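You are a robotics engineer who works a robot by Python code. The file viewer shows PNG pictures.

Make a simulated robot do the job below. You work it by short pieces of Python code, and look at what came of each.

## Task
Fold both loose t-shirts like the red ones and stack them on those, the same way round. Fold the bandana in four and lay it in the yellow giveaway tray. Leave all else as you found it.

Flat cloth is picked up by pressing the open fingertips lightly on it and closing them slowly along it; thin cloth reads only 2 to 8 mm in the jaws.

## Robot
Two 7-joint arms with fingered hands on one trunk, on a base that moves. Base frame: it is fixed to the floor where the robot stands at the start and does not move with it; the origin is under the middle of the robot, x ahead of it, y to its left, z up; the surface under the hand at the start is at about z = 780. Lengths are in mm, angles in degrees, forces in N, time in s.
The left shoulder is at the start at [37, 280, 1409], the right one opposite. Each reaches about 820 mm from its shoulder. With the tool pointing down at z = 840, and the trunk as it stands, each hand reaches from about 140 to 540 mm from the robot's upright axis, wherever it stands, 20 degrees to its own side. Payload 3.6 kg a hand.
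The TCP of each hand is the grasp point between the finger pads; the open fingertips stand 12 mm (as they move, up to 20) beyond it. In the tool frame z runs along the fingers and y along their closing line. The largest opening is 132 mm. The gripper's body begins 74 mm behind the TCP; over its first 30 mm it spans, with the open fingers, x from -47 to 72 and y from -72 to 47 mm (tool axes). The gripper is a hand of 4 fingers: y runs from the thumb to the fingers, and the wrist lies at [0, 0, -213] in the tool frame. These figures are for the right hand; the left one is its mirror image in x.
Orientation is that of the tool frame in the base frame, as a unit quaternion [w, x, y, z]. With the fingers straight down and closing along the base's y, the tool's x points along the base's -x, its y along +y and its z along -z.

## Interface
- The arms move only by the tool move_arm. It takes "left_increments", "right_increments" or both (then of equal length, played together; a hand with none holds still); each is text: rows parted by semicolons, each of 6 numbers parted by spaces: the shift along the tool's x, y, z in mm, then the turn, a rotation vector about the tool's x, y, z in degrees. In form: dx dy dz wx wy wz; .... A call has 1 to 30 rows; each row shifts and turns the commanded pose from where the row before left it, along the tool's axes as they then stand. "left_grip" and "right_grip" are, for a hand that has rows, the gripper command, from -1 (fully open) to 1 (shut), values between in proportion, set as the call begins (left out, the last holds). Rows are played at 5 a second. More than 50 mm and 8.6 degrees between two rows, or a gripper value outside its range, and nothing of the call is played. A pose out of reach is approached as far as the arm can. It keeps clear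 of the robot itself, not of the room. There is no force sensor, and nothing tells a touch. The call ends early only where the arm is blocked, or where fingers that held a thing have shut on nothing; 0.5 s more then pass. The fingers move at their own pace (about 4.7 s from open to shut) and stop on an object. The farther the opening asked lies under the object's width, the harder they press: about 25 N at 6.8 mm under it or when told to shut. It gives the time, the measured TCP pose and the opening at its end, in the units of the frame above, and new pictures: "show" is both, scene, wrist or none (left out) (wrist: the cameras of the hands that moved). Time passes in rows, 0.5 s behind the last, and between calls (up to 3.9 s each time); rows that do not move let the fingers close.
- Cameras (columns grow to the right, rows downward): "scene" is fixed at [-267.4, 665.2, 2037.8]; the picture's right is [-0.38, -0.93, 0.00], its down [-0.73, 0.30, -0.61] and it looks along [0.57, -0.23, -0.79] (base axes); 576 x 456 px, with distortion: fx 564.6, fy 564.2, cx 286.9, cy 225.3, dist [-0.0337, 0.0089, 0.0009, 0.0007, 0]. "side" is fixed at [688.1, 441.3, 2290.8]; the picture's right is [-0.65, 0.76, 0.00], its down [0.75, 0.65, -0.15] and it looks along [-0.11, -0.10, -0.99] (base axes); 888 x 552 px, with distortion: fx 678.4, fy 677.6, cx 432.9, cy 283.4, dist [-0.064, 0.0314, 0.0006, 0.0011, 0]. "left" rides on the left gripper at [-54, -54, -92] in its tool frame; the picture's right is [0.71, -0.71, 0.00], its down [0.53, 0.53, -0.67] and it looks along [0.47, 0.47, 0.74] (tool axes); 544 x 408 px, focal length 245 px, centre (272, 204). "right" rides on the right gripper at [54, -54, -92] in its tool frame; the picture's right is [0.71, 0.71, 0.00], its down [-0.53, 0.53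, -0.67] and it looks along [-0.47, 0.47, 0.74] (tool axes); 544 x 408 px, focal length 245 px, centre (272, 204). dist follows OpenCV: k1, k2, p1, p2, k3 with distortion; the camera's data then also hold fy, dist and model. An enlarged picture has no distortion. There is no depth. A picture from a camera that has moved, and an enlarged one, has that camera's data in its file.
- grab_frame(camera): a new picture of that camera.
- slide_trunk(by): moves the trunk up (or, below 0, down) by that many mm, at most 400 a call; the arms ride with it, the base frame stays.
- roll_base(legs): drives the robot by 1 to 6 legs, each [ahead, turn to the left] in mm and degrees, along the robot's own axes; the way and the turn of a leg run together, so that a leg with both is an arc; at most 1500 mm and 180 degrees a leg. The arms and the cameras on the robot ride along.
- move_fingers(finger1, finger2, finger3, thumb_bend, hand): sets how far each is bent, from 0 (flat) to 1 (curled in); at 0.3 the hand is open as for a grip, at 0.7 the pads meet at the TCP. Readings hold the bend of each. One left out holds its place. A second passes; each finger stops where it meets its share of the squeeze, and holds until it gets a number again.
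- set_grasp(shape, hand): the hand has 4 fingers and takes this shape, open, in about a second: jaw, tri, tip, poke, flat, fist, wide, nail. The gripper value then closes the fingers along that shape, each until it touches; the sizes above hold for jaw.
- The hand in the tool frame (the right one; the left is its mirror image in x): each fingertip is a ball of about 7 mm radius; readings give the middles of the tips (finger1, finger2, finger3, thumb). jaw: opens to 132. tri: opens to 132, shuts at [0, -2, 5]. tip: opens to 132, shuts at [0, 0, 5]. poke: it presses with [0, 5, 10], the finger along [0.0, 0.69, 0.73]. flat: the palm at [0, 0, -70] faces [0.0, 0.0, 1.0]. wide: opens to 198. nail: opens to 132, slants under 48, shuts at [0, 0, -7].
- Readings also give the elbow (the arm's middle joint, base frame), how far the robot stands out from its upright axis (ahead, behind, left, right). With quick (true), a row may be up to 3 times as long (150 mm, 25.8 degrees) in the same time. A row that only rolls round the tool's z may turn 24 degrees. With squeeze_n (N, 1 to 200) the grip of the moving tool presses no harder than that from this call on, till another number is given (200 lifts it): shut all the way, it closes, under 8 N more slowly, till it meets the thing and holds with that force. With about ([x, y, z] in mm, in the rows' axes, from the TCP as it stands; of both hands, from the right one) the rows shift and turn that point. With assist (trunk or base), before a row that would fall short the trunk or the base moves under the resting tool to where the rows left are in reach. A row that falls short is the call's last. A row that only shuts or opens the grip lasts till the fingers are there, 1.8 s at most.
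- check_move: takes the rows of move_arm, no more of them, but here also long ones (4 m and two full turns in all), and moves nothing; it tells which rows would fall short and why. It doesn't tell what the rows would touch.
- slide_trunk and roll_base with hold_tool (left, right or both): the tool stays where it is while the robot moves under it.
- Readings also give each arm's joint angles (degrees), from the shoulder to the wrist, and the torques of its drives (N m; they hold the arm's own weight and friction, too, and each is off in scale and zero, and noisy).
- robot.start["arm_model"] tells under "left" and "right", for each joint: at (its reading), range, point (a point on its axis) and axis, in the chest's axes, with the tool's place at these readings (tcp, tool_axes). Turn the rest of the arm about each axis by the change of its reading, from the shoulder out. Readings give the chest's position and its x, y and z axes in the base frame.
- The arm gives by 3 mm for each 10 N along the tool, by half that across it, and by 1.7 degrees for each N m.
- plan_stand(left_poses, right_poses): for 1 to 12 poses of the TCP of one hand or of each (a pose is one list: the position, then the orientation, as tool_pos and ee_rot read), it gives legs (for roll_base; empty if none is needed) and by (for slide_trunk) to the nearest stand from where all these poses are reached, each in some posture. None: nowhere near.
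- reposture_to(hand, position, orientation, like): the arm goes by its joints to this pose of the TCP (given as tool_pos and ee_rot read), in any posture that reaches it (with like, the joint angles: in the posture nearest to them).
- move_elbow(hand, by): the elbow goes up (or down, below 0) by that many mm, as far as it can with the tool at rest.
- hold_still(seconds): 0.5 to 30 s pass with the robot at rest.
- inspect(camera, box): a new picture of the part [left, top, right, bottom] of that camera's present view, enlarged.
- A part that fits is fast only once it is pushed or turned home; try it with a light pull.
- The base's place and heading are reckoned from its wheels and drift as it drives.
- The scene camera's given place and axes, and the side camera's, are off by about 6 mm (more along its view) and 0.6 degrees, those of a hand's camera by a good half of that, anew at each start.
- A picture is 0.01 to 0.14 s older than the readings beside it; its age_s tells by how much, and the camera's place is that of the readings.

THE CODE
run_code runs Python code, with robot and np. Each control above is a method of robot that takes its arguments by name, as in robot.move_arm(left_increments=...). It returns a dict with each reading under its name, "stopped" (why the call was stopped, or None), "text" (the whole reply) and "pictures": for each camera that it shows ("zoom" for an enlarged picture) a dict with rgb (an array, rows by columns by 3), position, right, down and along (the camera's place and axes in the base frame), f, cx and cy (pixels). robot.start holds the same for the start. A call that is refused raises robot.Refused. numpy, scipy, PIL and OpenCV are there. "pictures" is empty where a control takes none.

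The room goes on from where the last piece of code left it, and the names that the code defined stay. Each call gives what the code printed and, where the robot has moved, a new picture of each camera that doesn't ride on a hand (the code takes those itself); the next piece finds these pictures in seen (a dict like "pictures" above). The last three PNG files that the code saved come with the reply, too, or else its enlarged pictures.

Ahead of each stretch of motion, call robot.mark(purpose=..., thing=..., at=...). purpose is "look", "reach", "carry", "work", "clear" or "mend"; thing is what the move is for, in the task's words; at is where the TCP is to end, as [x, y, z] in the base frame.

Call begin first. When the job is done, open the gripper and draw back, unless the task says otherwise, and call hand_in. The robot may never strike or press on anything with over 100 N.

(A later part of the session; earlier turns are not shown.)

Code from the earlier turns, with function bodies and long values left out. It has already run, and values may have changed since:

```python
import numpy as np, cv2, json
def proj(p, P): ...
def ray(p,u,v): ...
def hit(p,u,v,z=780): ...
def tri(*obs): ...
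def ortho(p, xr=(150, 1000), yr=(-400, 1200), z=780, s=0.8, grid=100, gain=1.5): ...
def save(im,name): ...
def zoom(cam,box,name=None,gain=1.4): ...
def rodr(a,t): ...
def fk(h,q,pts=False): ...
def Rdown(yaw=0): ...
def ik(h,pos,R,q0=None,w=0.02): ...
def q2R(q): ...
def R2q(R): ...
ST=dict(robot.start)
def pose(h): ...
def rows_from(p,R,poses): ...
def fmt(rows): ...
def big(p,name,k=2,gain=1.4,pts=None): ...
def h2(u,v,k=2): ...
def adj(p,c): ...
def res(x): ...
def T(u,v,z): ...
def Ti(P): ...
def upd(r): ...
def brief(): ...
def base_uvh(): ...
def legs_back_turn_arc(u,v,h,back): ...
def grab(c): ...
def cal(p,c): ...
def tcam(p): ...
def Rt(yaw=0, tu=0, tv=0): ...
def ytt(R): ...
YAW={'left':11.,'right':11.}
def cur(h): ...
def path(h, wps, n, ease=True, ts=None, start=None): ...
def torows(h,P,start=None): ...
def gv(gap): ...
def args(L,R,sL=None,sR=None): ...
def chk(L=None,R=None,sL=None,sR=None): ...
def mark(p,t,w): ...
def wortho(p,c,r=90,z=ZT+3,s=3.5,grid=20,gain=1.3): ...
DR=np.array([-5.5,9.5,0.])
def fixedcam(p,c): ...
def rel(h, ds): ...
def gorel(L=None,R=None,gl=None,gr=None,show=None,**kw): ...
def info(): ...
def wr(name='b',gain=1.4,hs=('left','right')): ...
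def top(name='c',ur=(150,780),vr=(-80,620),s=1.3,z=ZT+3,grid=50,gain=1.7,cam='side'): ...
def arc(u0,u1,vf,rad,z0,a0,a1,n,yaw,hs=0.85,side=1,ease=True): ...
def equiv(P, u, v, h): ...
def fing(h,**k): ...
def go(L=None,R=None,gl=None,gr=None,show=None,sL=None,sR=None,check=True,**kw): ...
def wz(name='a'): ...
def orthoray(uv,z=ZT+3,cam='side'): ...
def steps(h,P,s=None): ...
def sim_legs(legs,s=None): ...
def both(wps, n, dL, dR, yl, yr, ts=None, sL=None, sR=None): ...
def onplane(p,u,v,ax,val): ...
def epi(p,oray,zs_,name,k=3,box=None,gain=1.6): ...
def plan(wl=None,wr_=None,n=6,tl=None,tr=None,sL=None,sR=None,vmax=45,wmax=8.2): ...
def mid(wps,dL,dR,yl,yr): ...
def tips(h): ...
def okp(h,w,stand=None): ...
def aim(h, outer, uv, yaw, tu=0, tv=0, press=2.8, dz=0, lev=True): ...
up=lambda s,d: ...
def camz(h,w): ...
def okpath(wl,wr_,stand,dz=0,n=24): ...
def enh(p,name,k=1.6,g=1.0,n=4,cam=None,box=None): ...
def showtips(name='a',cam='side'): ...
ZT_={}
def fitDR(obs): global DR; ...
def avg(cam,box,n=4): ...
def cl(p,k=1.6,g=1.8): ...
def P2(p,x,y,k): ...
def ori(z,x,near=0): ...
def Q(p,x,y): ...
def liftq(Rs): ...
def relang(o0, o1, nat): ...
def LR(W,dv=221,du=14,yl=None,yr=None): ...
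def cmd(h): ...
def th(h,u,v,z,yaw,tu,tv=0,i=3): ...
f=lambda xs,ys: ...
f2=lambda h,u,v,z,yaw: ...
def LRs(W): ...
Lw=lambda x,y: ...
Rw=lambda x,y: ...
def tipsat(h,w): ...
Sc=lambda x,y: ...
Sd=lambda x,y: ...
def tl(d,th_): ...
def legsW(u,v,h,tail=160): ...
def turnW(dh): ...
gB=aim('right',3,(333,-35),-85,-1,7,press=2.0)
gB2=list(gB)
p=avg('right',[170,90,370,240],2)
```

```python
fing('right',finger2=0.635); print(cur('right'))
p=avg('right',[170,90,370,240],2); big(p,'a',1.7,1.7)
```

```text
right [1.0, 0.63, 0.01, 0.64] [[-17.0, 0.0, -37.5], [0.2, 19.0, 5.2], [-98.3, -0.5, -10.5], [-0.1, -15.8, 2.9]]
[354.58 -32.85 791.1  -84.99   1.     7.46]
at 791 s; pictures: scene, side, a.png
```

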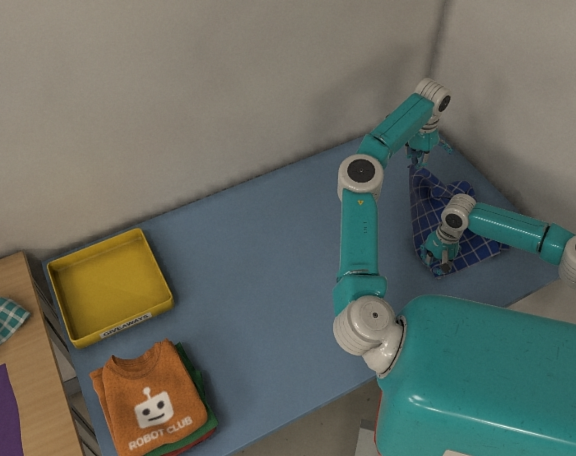

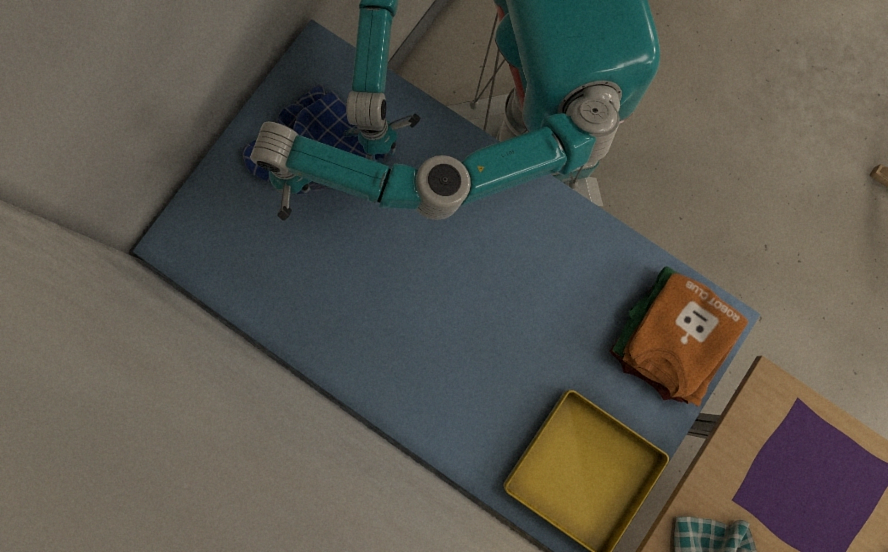

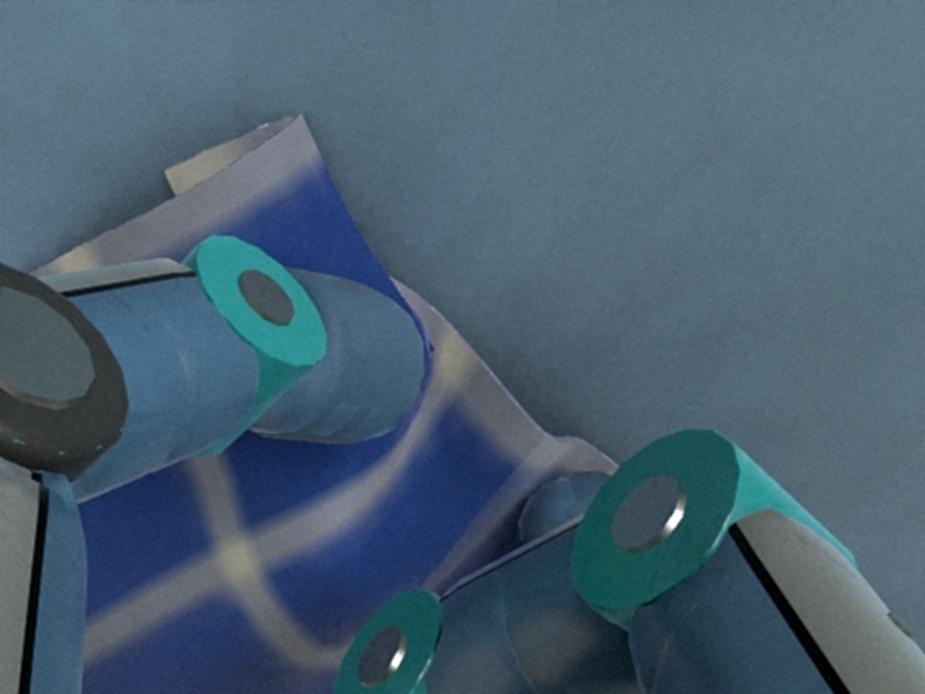

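```python
fing('right',finger2=0.74,thumb_bend=0.735); print(cur('right'))
p=avg('right',[170,90,370,240],2); big(p,'a',1.7,1.7)
```

```text
right [1.0, 0.69, 0.01, 0.72] [[-17.0, 0.0, -37.5], [-0.3, 9.5, 5.1], [-98.3, -0.5, -10.5], [0.1, -3.7, 2.3]]
[354.69 -32.76 790.9  -84.99   1.     7.46]
at 792 s; pictures: scene, side, a.png
```

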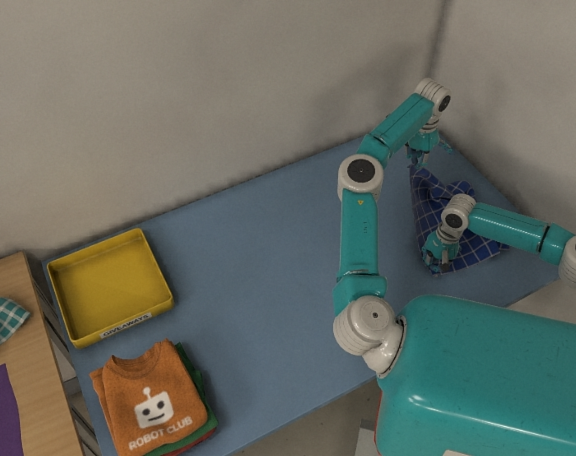

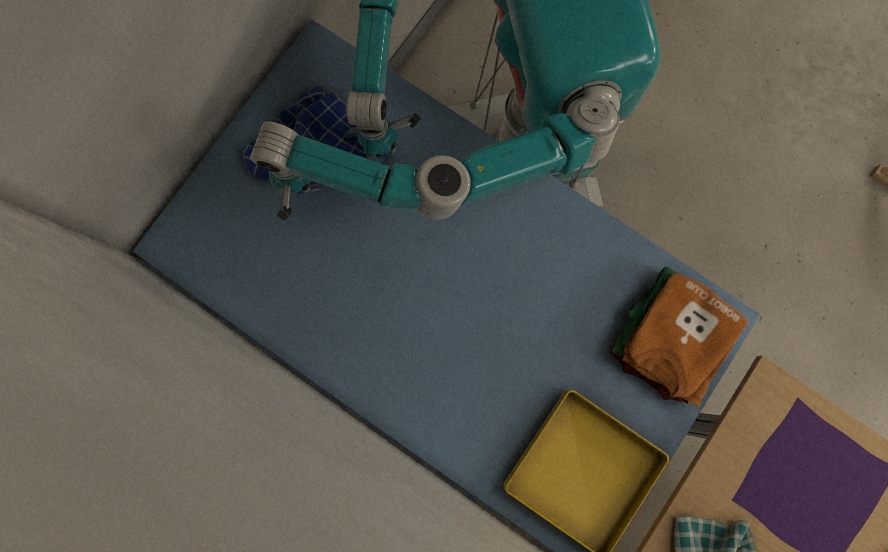

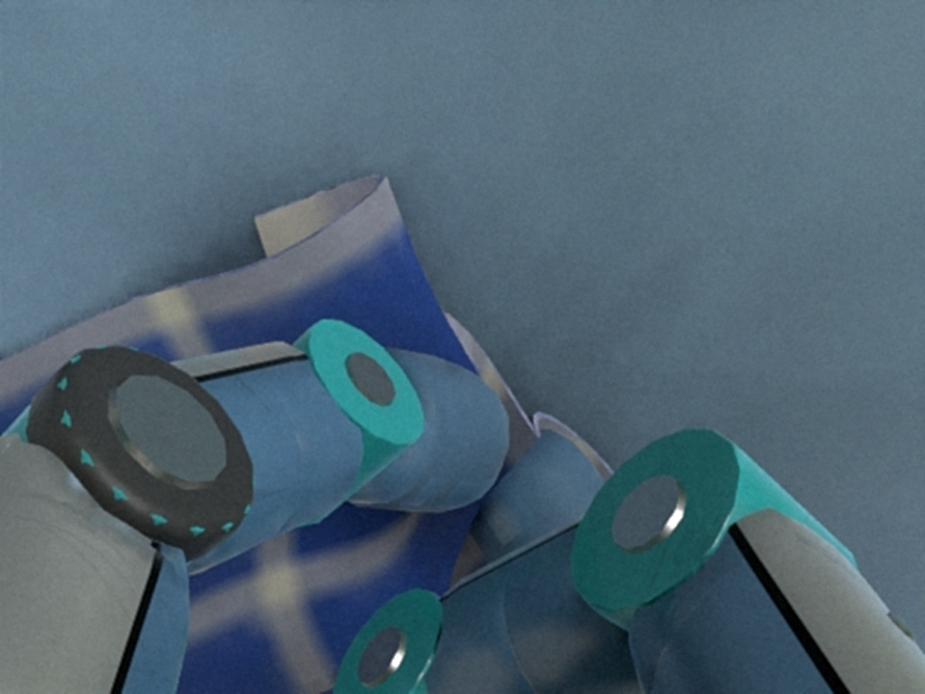

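```python
mark('work','bandana',[345,-70,880])
_,R=plan(None,[up(gB2,12),[345,-65,870,-75,0,3]],n=4,sR=gB2)
r=go(None,R,sR=gB2,show='wrist'); print(cur('right'),ST['right_fingertips'])
p=avg('right',[130,60,410,270],2); big(p,'a',1.7,1.7)
def RB(a,l,z,yaw,ta=0,tl_=0,st=None):
    u,v,h=base_uvh() if st is None else st; c,s=np.cos(np.radians(h)),np.sin(np.radians(h))
    return [u+a*c-l*s,v+a*s+l*c,z,yaw+h,ta*c-tl_*s,ta*s+tl_*c]
for z in(1150,1210):
  for ta in(0,15):
    wl=RB(500,260,z,175,ta); wr_=RB(470,5,z,-5,ta)
    L,R=plan([wl],[wr_],n=10); t=robot.check_move(**args(L,R))['text']; print(z,ta,np.round(wl),np.round(wr_),[l[:200] for l in t.split('\n') if 'short' in l])
```

```text
[344.02 -65.39 870.2  -75.19   0.15   3.18] [[-17.0, 0.0, -37.5], [0.4, 9.2, 5.1], [-98.3, -0.5, -10.5], [0.1, -3.7, 2.3]]
1150 0 [ 487.   11. 1150.  130.    0.    0.] [ 286. -150. 1150.  -50.    0.    0.] []
1150 15 [ 487.   11. 1150.  130.   11.  -11.] [ 286. -150. 1150.  -50.   11.  -11.] []
1210 0 [ 487.   11. 1210.  130.    0.    0.] [ 286. -150. 1210.  -50.    0.    0.] []
1210 15 [ 487.   11. 1210.  130.   11.  -11.] [ 286. -150. 1210.  -50.   11.  -11.] []
at 793 s; pictures: scene, side, a.png
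```

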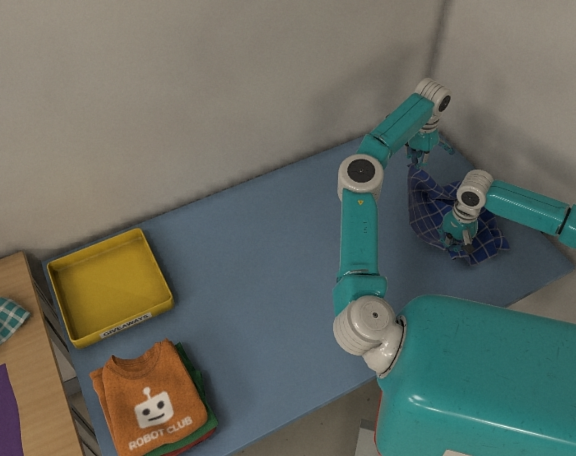

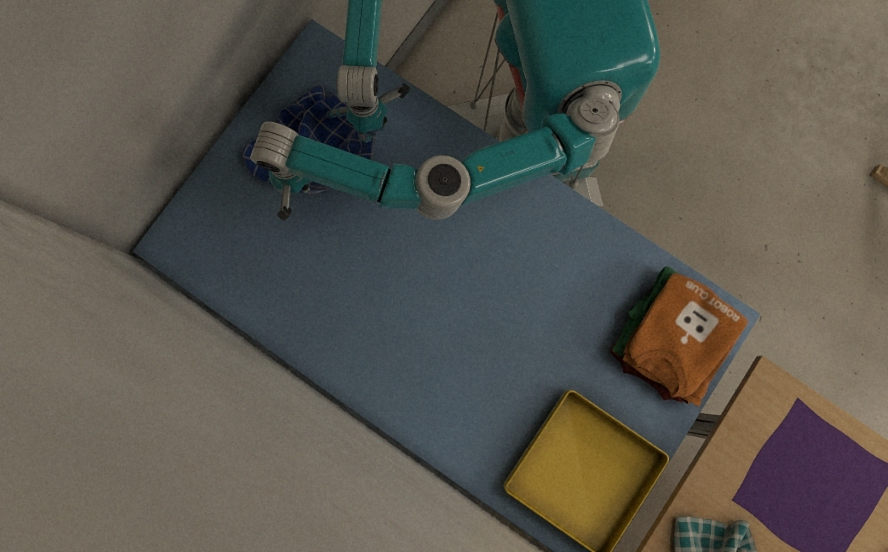

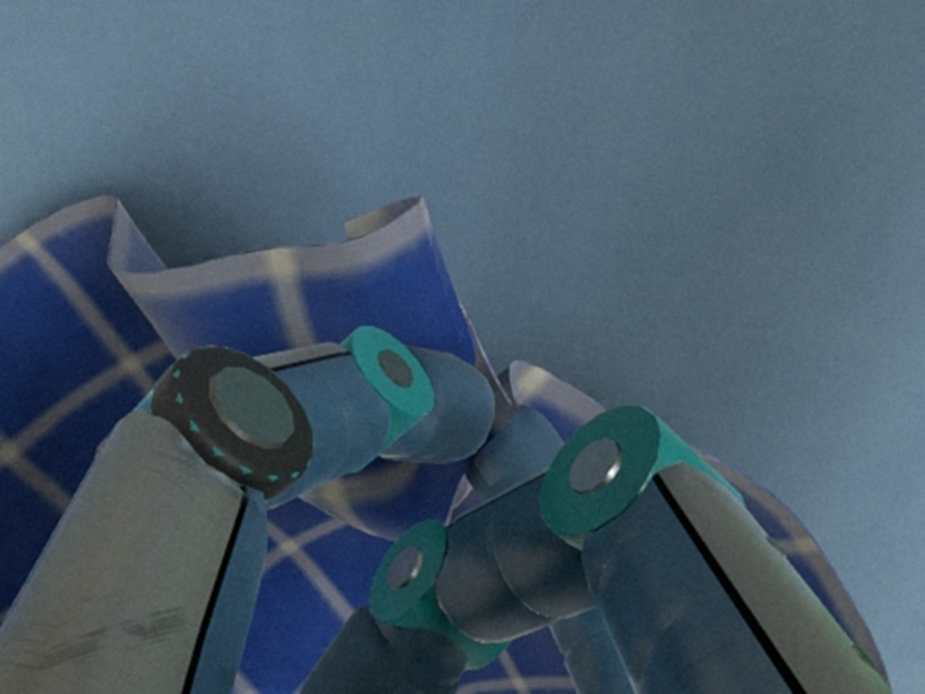

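```python
wl=RB(480,265,1205,177,0); wr_=RB(465,20,1205,-3,0)
L,R=plan([wl],[wr_],n=12)
print(len(L),np.linalg.norm(L[:,:3]-R[:,:3],axis=1).round(0))
mark('work','bandana',wl)
r=go(L[:7],R[:7]); e=Ti(ST['right_elbow']); print(e)
if e[1]>-270:
    r=go(L[7:],R[7:],show='wrist'); print(Ti(ST['right_elbow']))
print(cur('left'),cur('right'),ST['stands out']); wr('a')
```

```text
12 [233. 228. 222. 218. 215. 215. 217. 222. 228. 235. 241. 245.]
[  50.04 -200.7  1207.2 ]
[  36.36 -133.99 1282.9 ]
[ 475.78   29.35 1204.9   132.06   -0.1     0.05] [ 292.81 -134.21 1204.9   -47.68    0.2    -0.1 ] [590.0, 260.0, 480.0, 350.0]
at 797 s; pictures: scene, side, a.png
```

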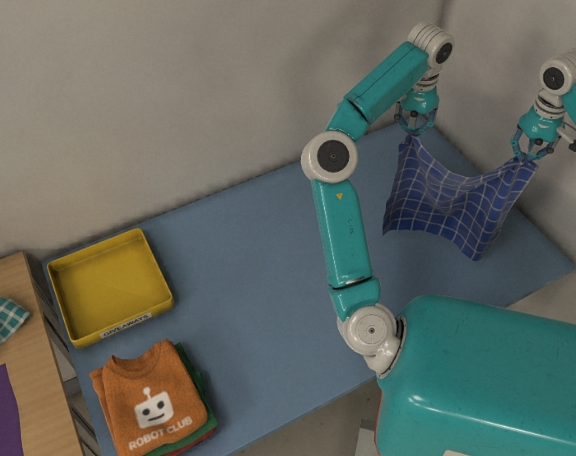

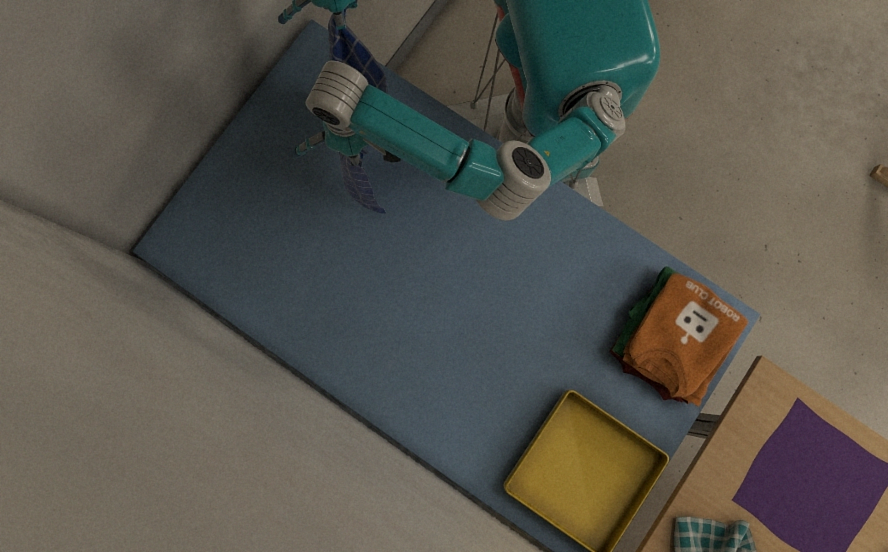

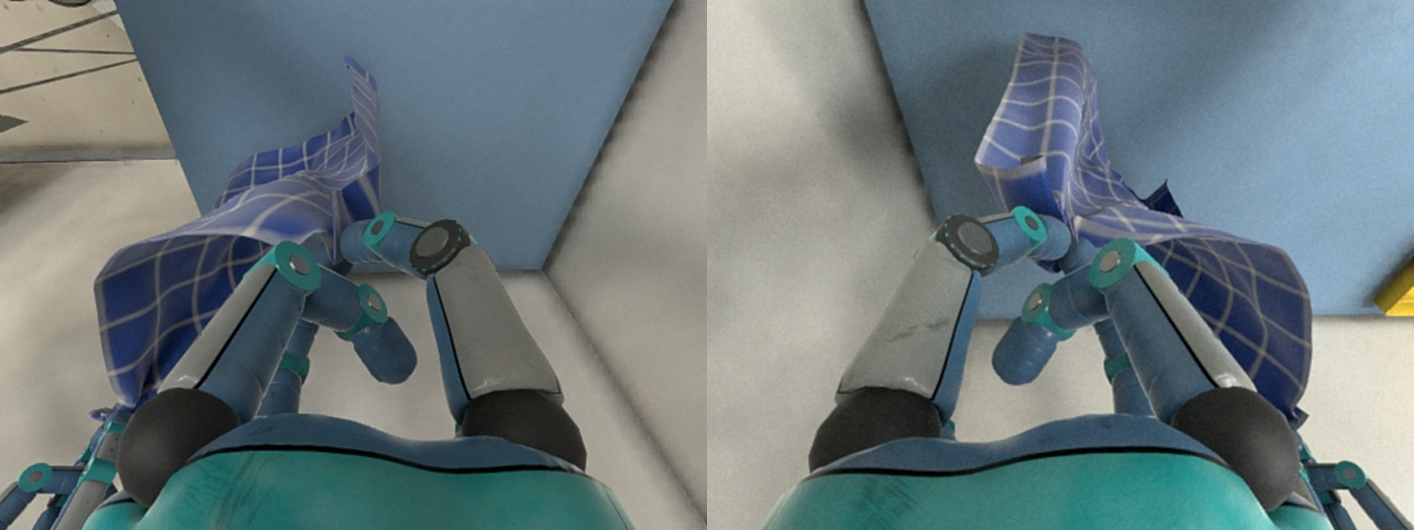

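```python
ps=avg('scene',[370,115,560,270],3); big(ps,'a',1.7,1.7)
pl=avg('left',[40,20,340,320],3); big(pl,'b',1.7,1.7)
pr=avg('right',[190,10,490,330],3); big(pr,'c',1.7,1.7)
```

```text
at 802 s; pictures: a.png, b.png, c.png
```

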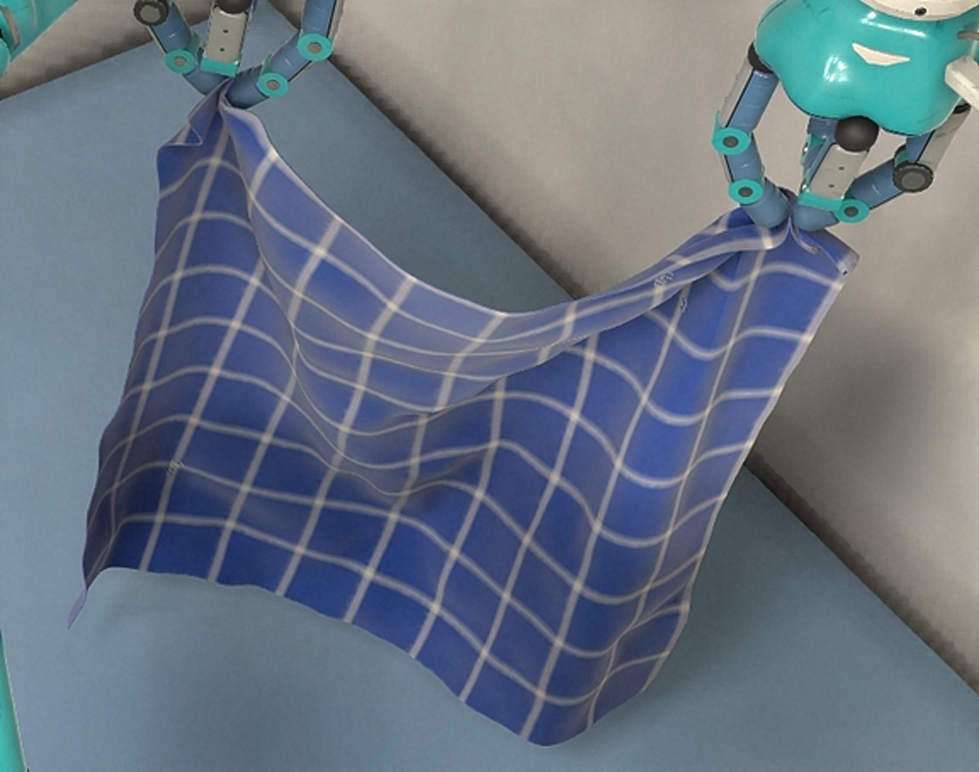

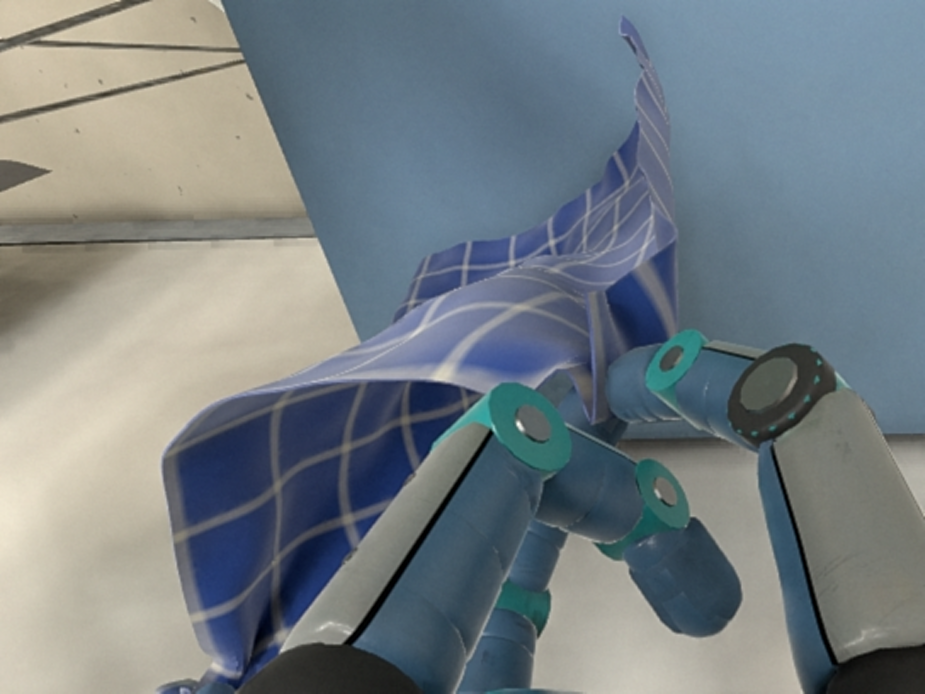

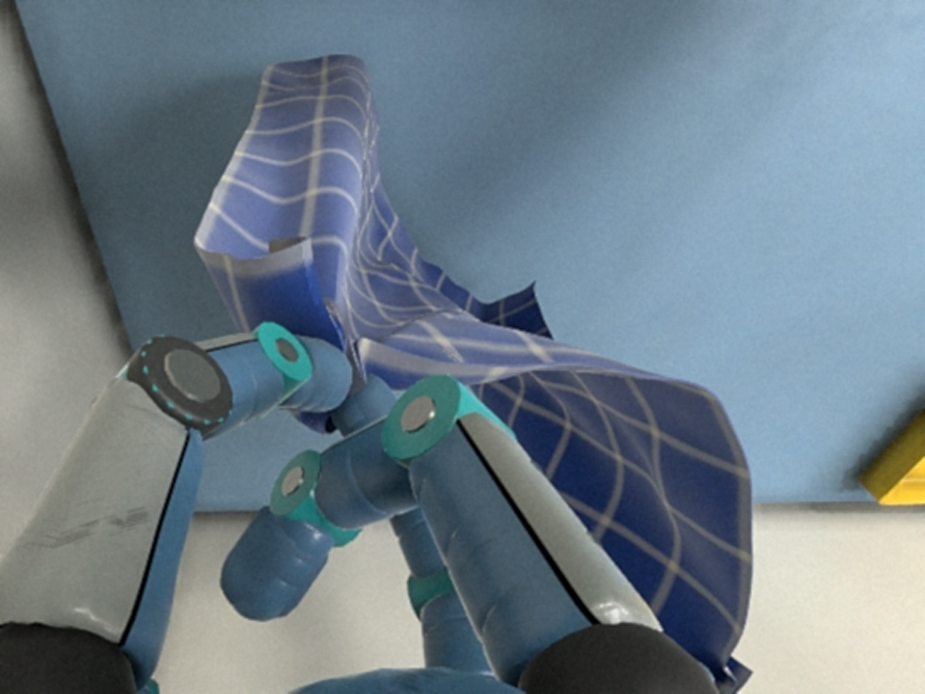

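```python
mark('carry','bandana',[420,480,1205])
r=upd(robot.roll_base(legs=[[-183,0],[150,44.6]])); print(r['stopped'],r['text'][:300]); print(base_uvh(),cur('left'),cur('right'))
YAW['left']=cur('left')[3]; YAW['right']=cur('right')[3]
print({k:ST[k] for k in ST if 'chest' in k})
```

```text
None time: 805.7
left_tool_pos: [384.1, 517.0, 1205.2]
left_ee_rot: [0.003, 1.0, 0.016, -0.001]
left_finger_gap: 28.6
left_shape: fingers
left_bend: [1.0, 0.68, 0.01, 0.72]
left_fingertips: [[17.6, -0.7, -38.9], [0.3, 10.2, 5.6], [97.5, 0.2, -11.7], [0.3, -3.1, 2.5]]
left_joint angles: [130.5, 58.9, -92.
[-51.89 213.84   0.01] [ 431.77  477.91 1205.2   176.35   -0.14   -0.33] [ 414.82  233.51 1205.4    -3.08    0.23   -0.02]
{'chest position': [-55.9, 210.4, 1071.6], 'chest axes': [[0.9934, 0.0947, -0.0639], [-0.095, 0.9955, -0.0003], [0.0636, 0.0063, 0.998]]}
at 806 s; pictures: scene, side
```

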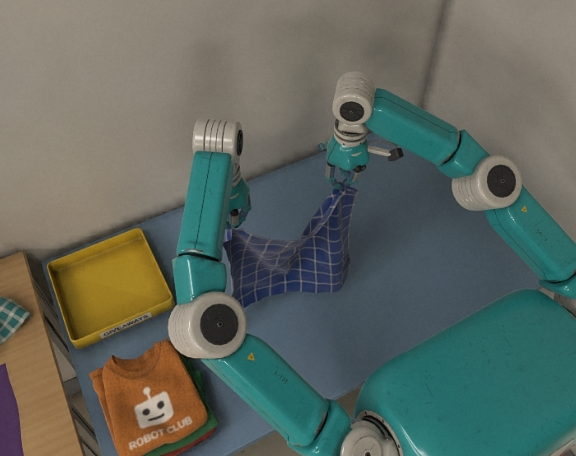

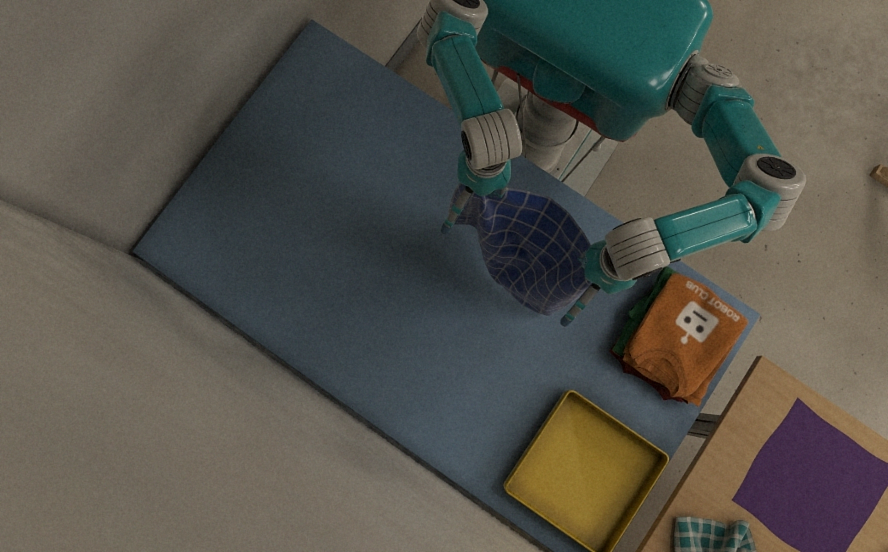

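```python
ims=[]
for h in('left','right'):
    p0=fixedcam(grab('side'),'side'); c=proj(p0,tips(h)[2]); 
    p=fixedcam(zoom('side',[int(c[0]-32),int(c[1]-20),int(c[0]+32),int(c[1]+20)]),'side'); ZT_[h,'side']=p
    ims.append(big(p,None,1,2.2,pts=tips(h)[2:3])); print(h,proj(p,tips(h)[2]),tips(h)[2])
save(np.vstack(ims),'a')
ps=avg('scene',[205,165,375,320],3); big(ps,'b',1.7,1.7)
pd=avg('side',[440,170,640,330],3); big(pd,'c',1.4,2.2)
```

```text
left [451.35 281.36] [ 529.08  471.57 1216.7 ]
right [444.58 276.94] [ 512.91  227.73 1216.29]
at 810 s; pictures: a.png, b.png, c.png
```

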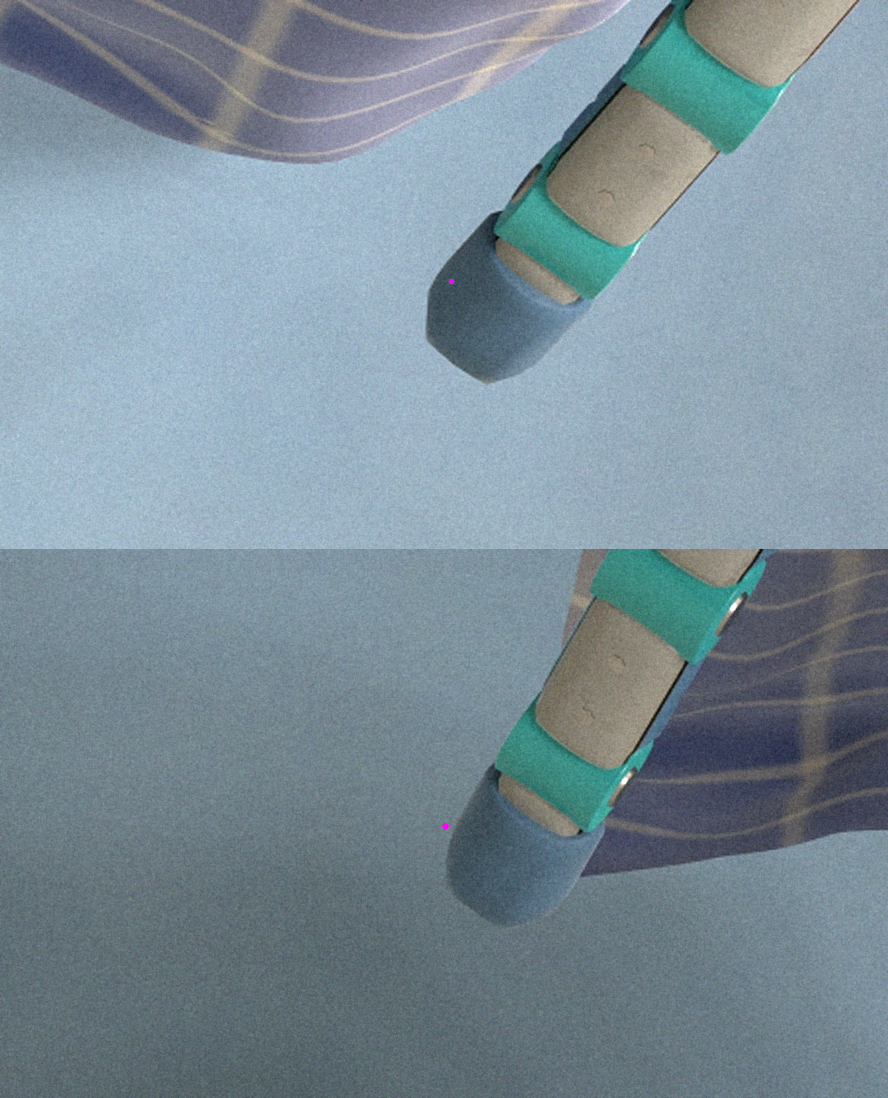

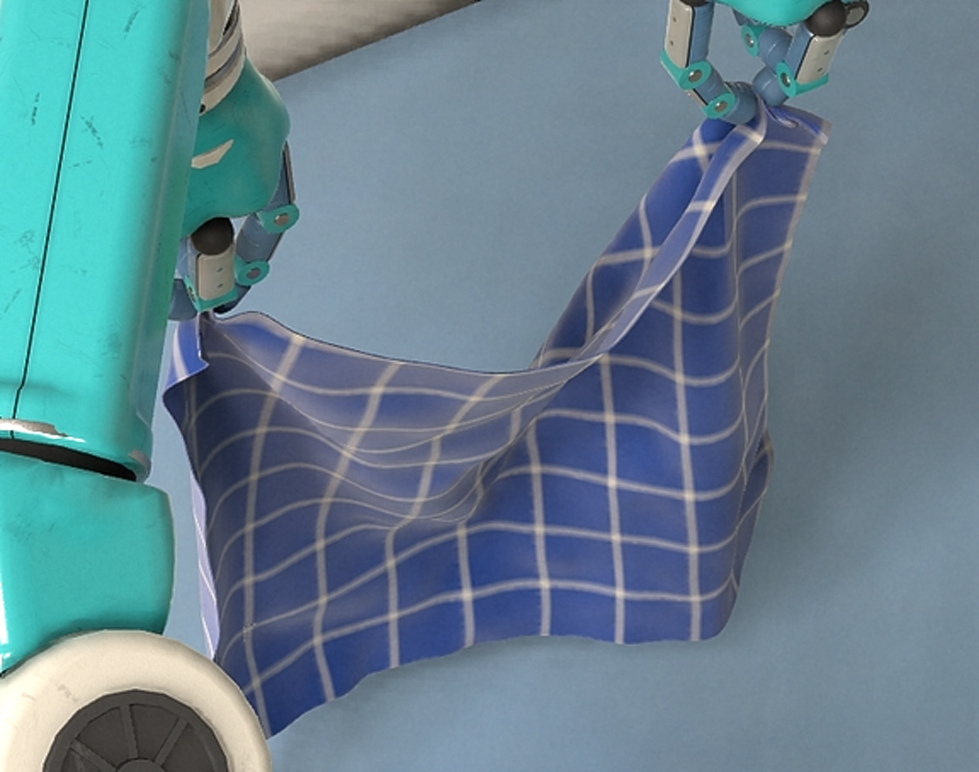

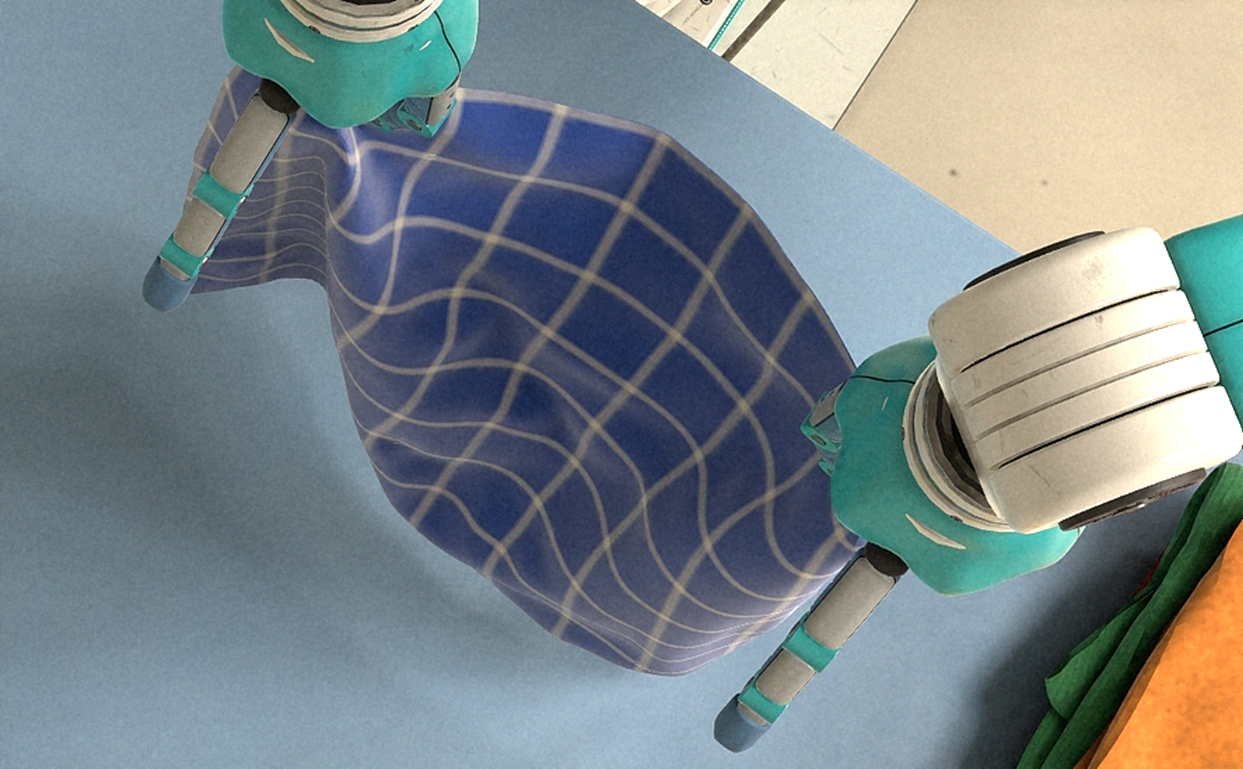

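```python
dd=[tips(h)[2][:2]-hit(ZT_[h,'side'],x,y,tips(h)[2][2])[:2] for h,x,y in(('left',492,325),('right',510,323))]; print(dd)
DR[:2]+=np.mean(dd,0); print(DR)
for p in(ps,pd): p['position']=p['position']+np.r_[np.mean(dd,0),0]
S=[(300,340),(392,365),(490,376),(592,362),(645,293),(701,207)]; D=[(810,293),(748,210),(665,140),(562,107),(460,95)]
for off in(0,1):
    P=[]
    for s,d in zip(S[off:],D):
        X,e=tri((ps,s[0]/1.7,s[1]/1.7),(pd,d[0]/1.4,d[1]/1.4)); P.append(X); print(off,X.round(0),np.round(e[0],1))
    print(np.linalg.norm(np.diff(P,axis=0),axis=1).round(1))
print(tips('left')[[1,3]].round(0),tips('right')[[1,3]].round(0))
print(robot.start['arm_model']['left'])
```

```text
[array([-1.55, -6.66]), array([-0.18, -9.53])]
[ -0.47 -15.84  -0.88]
0 [ 389.  429. 1196.] 18.4
0 [ 372.  397. 1181.] 20.1
0 [ 362.  360. 1162.] 20.9
0 [ 364.  318. 1140.] 16.5
0 [ 382.  284. 1144.] 15.7
[38.9 42.9 47.9 38.6]
1 [ 378.  414. 1178.] 2.0
1 [ 362.  380. 1169.] 2.1
1 [ 354.  341. 1161.] 0.9
1 [ 368.  307. 1169.] 3.5
1 [ 388.  273. 1181.] 1.1
[38.7 40.9 38.  40.9]
[[ 431.  468. 1200.]
 [ 432.  481. 1203.]] [[ 415.  243. 1200.]
 [ 415.  230. 1203.]]
{'at': [56.68, 43.8, -64.46, 88.55, -109.82, 82.92, -36.7], 'range': [[-66.0, 170.0], [-23.0, 147.0], [-147.0, 147.0], [2.0, 144.0], [-164.0, 164.0], [-115.0, 115.0], [-172.0, 172.0]], 'point': [[18.7, 214.6, 1.5], [35.5, 279.9, 10.2], [105.5, 333.5, -21.3], [285.5, 435.1, -97.8], [361.5, 378.9, -118.0], [477.7, 222.9, -140.4], [478.2, 222.6, -195.4]], 'axis': [[0.0003, -0.9553, -0.2955], [0.5486, -0.247, 0.7988], [-0.7474, -0.5731, 0.3361], [-0.3334, -0.114, -0.9359], [-0.5934, 0.7967, 0.1143], [0.8023, 0.597, 0.0038], [-0.0084, 0.005, 1.0]], 'slides': [False, False, False, False, False, False, False], 'tcp': [479.5, 221.8,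 -353.3], 'tool_axes': [[-1.0, 0.0008, -0.0084], [0.0009, 1.0, -0.005], [0.0084, -0.005, -1.0]]}
at 810 s; pictures: none, as the robot has not moved
```

```python
PH=10; ea=np.array([np.cos(np.radians(PH)),np.sin(np.radians(PH))]); el=np.array([-ea[1],ea[0]]); c0=np.array([305,315.])
def LR(s,z,t=0,dl=160,dr=128,zl=4):
    a=c0+s*ea+dl*el; b=c0+s*ea-dr*el
    return [a[0],a[1],z+zl,180+PH,t*ea[0],t*ea[1]],[b[0],b[1],z,PH,t*ea[0],t*ea[1]]
W=[LR(-55,1200,0),LR(-10,1160,0),LR(120,1055,8),LR(275,945,22)]
L,R=plan([w[0] for w in W],[w[1] for w in W],n=24); print(len(L),chk(L,R))
L,R=plan([W[0][0]],[W[0][1]],n=7)
mark('work','bandana',W[0][0])
r=go(L,R,show='wrist'); wr('a')
ps=avg('scene',[220,190,420,370],3); big(ps,'b',1.7,1.7)
print(cur('left'),cur('right'),ST['left_bend'],ST['right_bend'])
```

```text
24 True
[ 222.89  463.01 1203.3   189.92    0.22    0.12] [ 273.51  179.47 1199.9     9.92   -0.23    0.11] [1.0, 0.68, 0.01, 0.72] [1.0, 0.69, 0.01, 0.72]
at 814 s; pictures: scene, side, a.png, b.png
```

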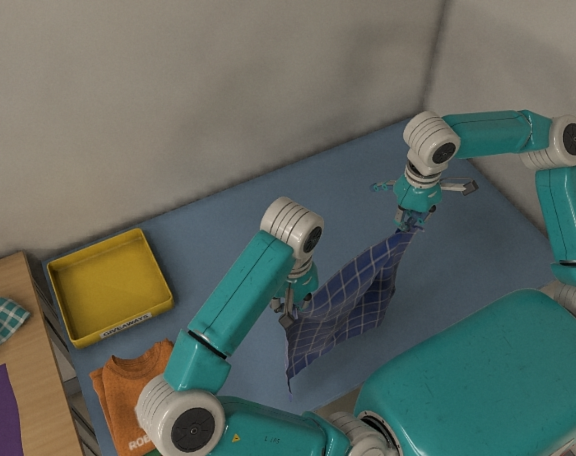

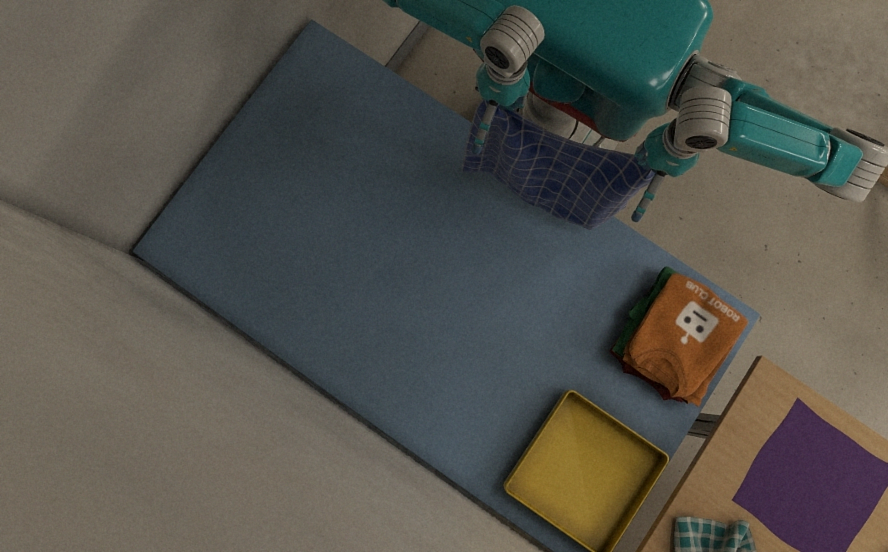

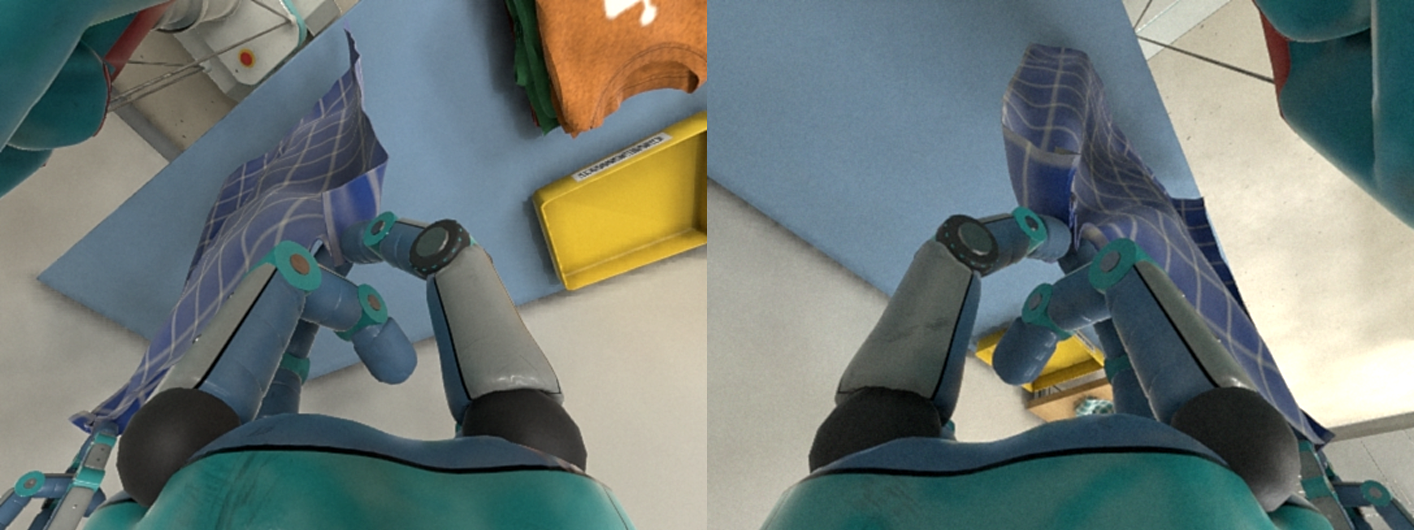

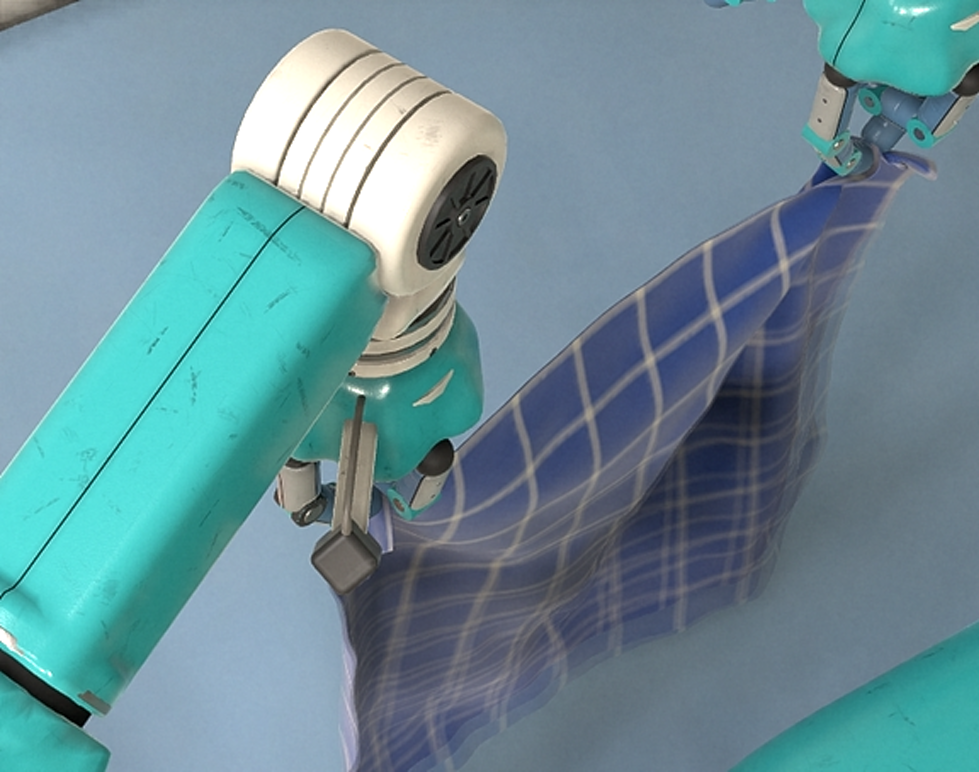

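```python
print(Ti(ST['right_elbow']),Ti(ST['left_elbow']),ST['stands out'])
ps=avg('scene',[260,215,440,400],1); big(ps,'a',1.7,1.7)
pl=avg('left',[120,10,320,210],1); big(pl,'b',1.7,1.7)
pr=avg('right',[210,20,430,220],1); big(pr,'c',1.7,1.7)
```

```text
[ 228.62  -89.16 1316.  ] [  99.54  701.7  1310.1 ] [430.0, 260.0, 560.0, 370.0]
at 815 s; pictures: a.png, b.png, c.png
```

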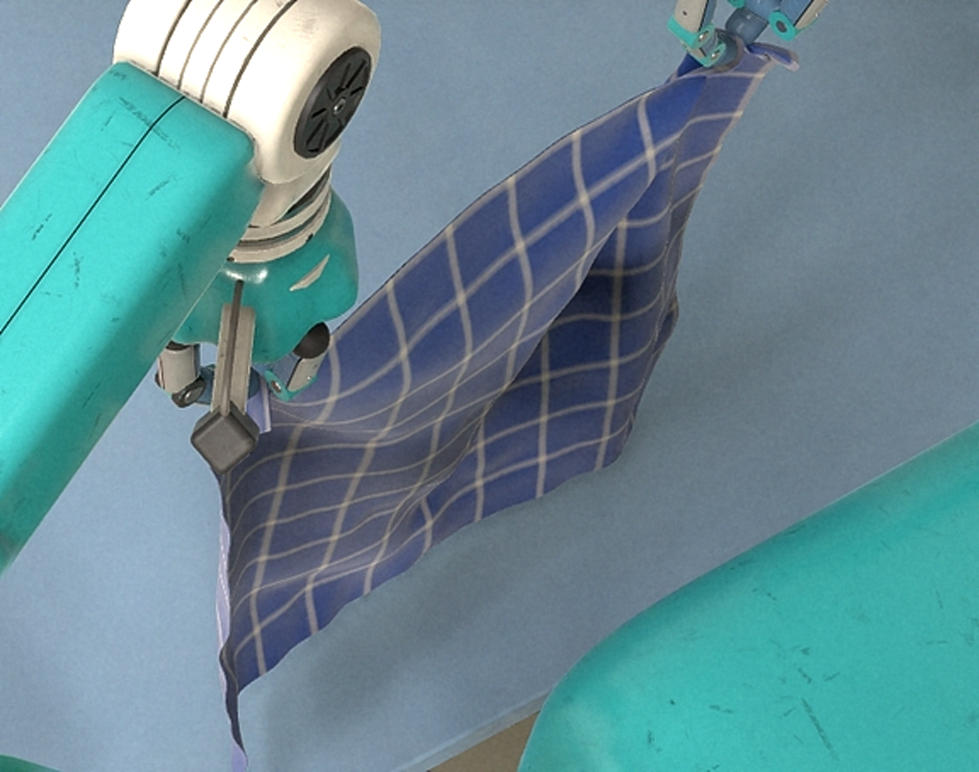

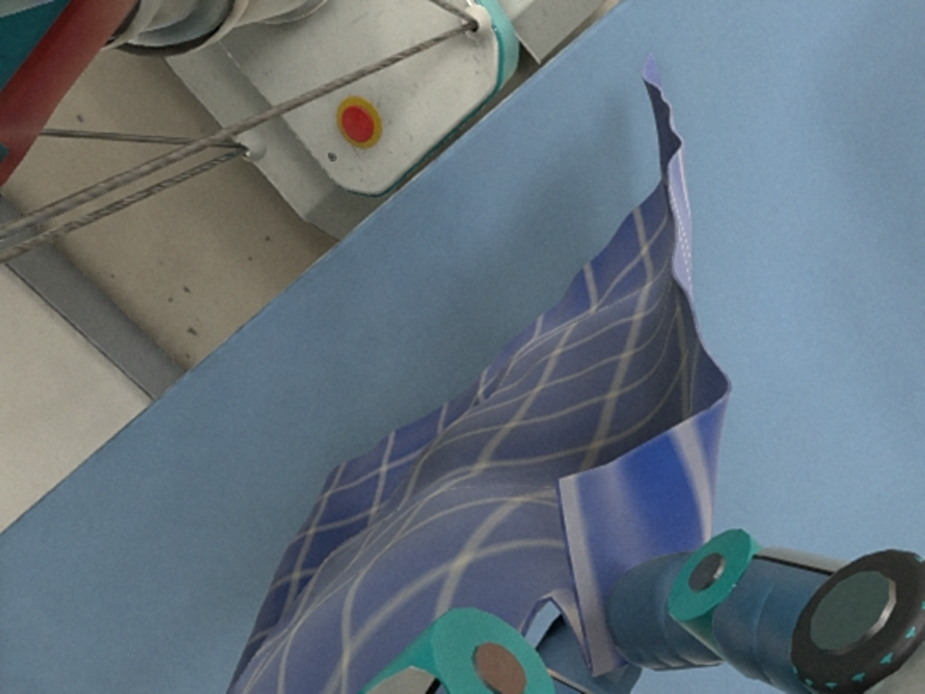

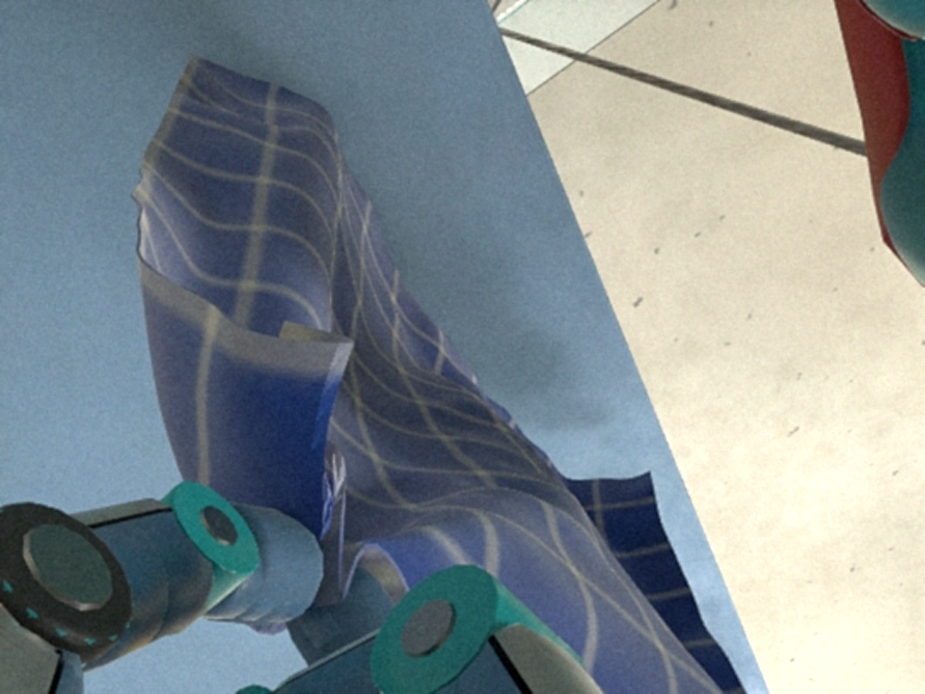

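```python
k=1.7
print(tri((ps,617/k,462/k),(pl,335/k,468/k),(pr,332/k,115/k)))
print('D',tri((pl,652/k,58/k),(pr,650/k,472/k)))
print('l7',tri((ps,540/k,497/k),(pl,392/k,432/k)))
print('l6',tri((ps,481/k,519/k),(pl,445/k,405/k)))
print('C',hit(pr,195/k,58/k,815))
```

```text
(array([262.92, 196.67, 814.16]), [6.515726106704418, 4.97580116080759, 1.9217160529593702])
D (array([205.46, 483.42, 812.78]), [0.10718867142700989, 0.10718867142705783])
l7 (array([273.4, 233.8, 789. ]), [2.4336567636923756, 2.4336567636923387])
l6 (array([282.83, 267.74, 775.97]), [2.7139220148579404, 2.713922014858047])
C [302.79 142.33 815.  ]
at 815 s; pictures: none, as the robot has not moved
```

```python
W=[LR(-20,1174,0),LR(40,1125,3),LR(135,1052,10),LR(275,945,22)]
L,R=plan([w[0] for w in W],[w[1] for w in W],n=16); print(len(L))
mark('work','bandana',W[-1][0])
r=go(L,R,show='wrist'); wr('a')
im=top('b',ur=(170,700),vr=(50,620),s=1.6,grid=50)
ps=avg('scene',[200,170,440,400],2); big(ps,'c',1.7,1.7)
```

```text
16
at 819 s; pictures: scene, side, a.png, b.png, c.png
```

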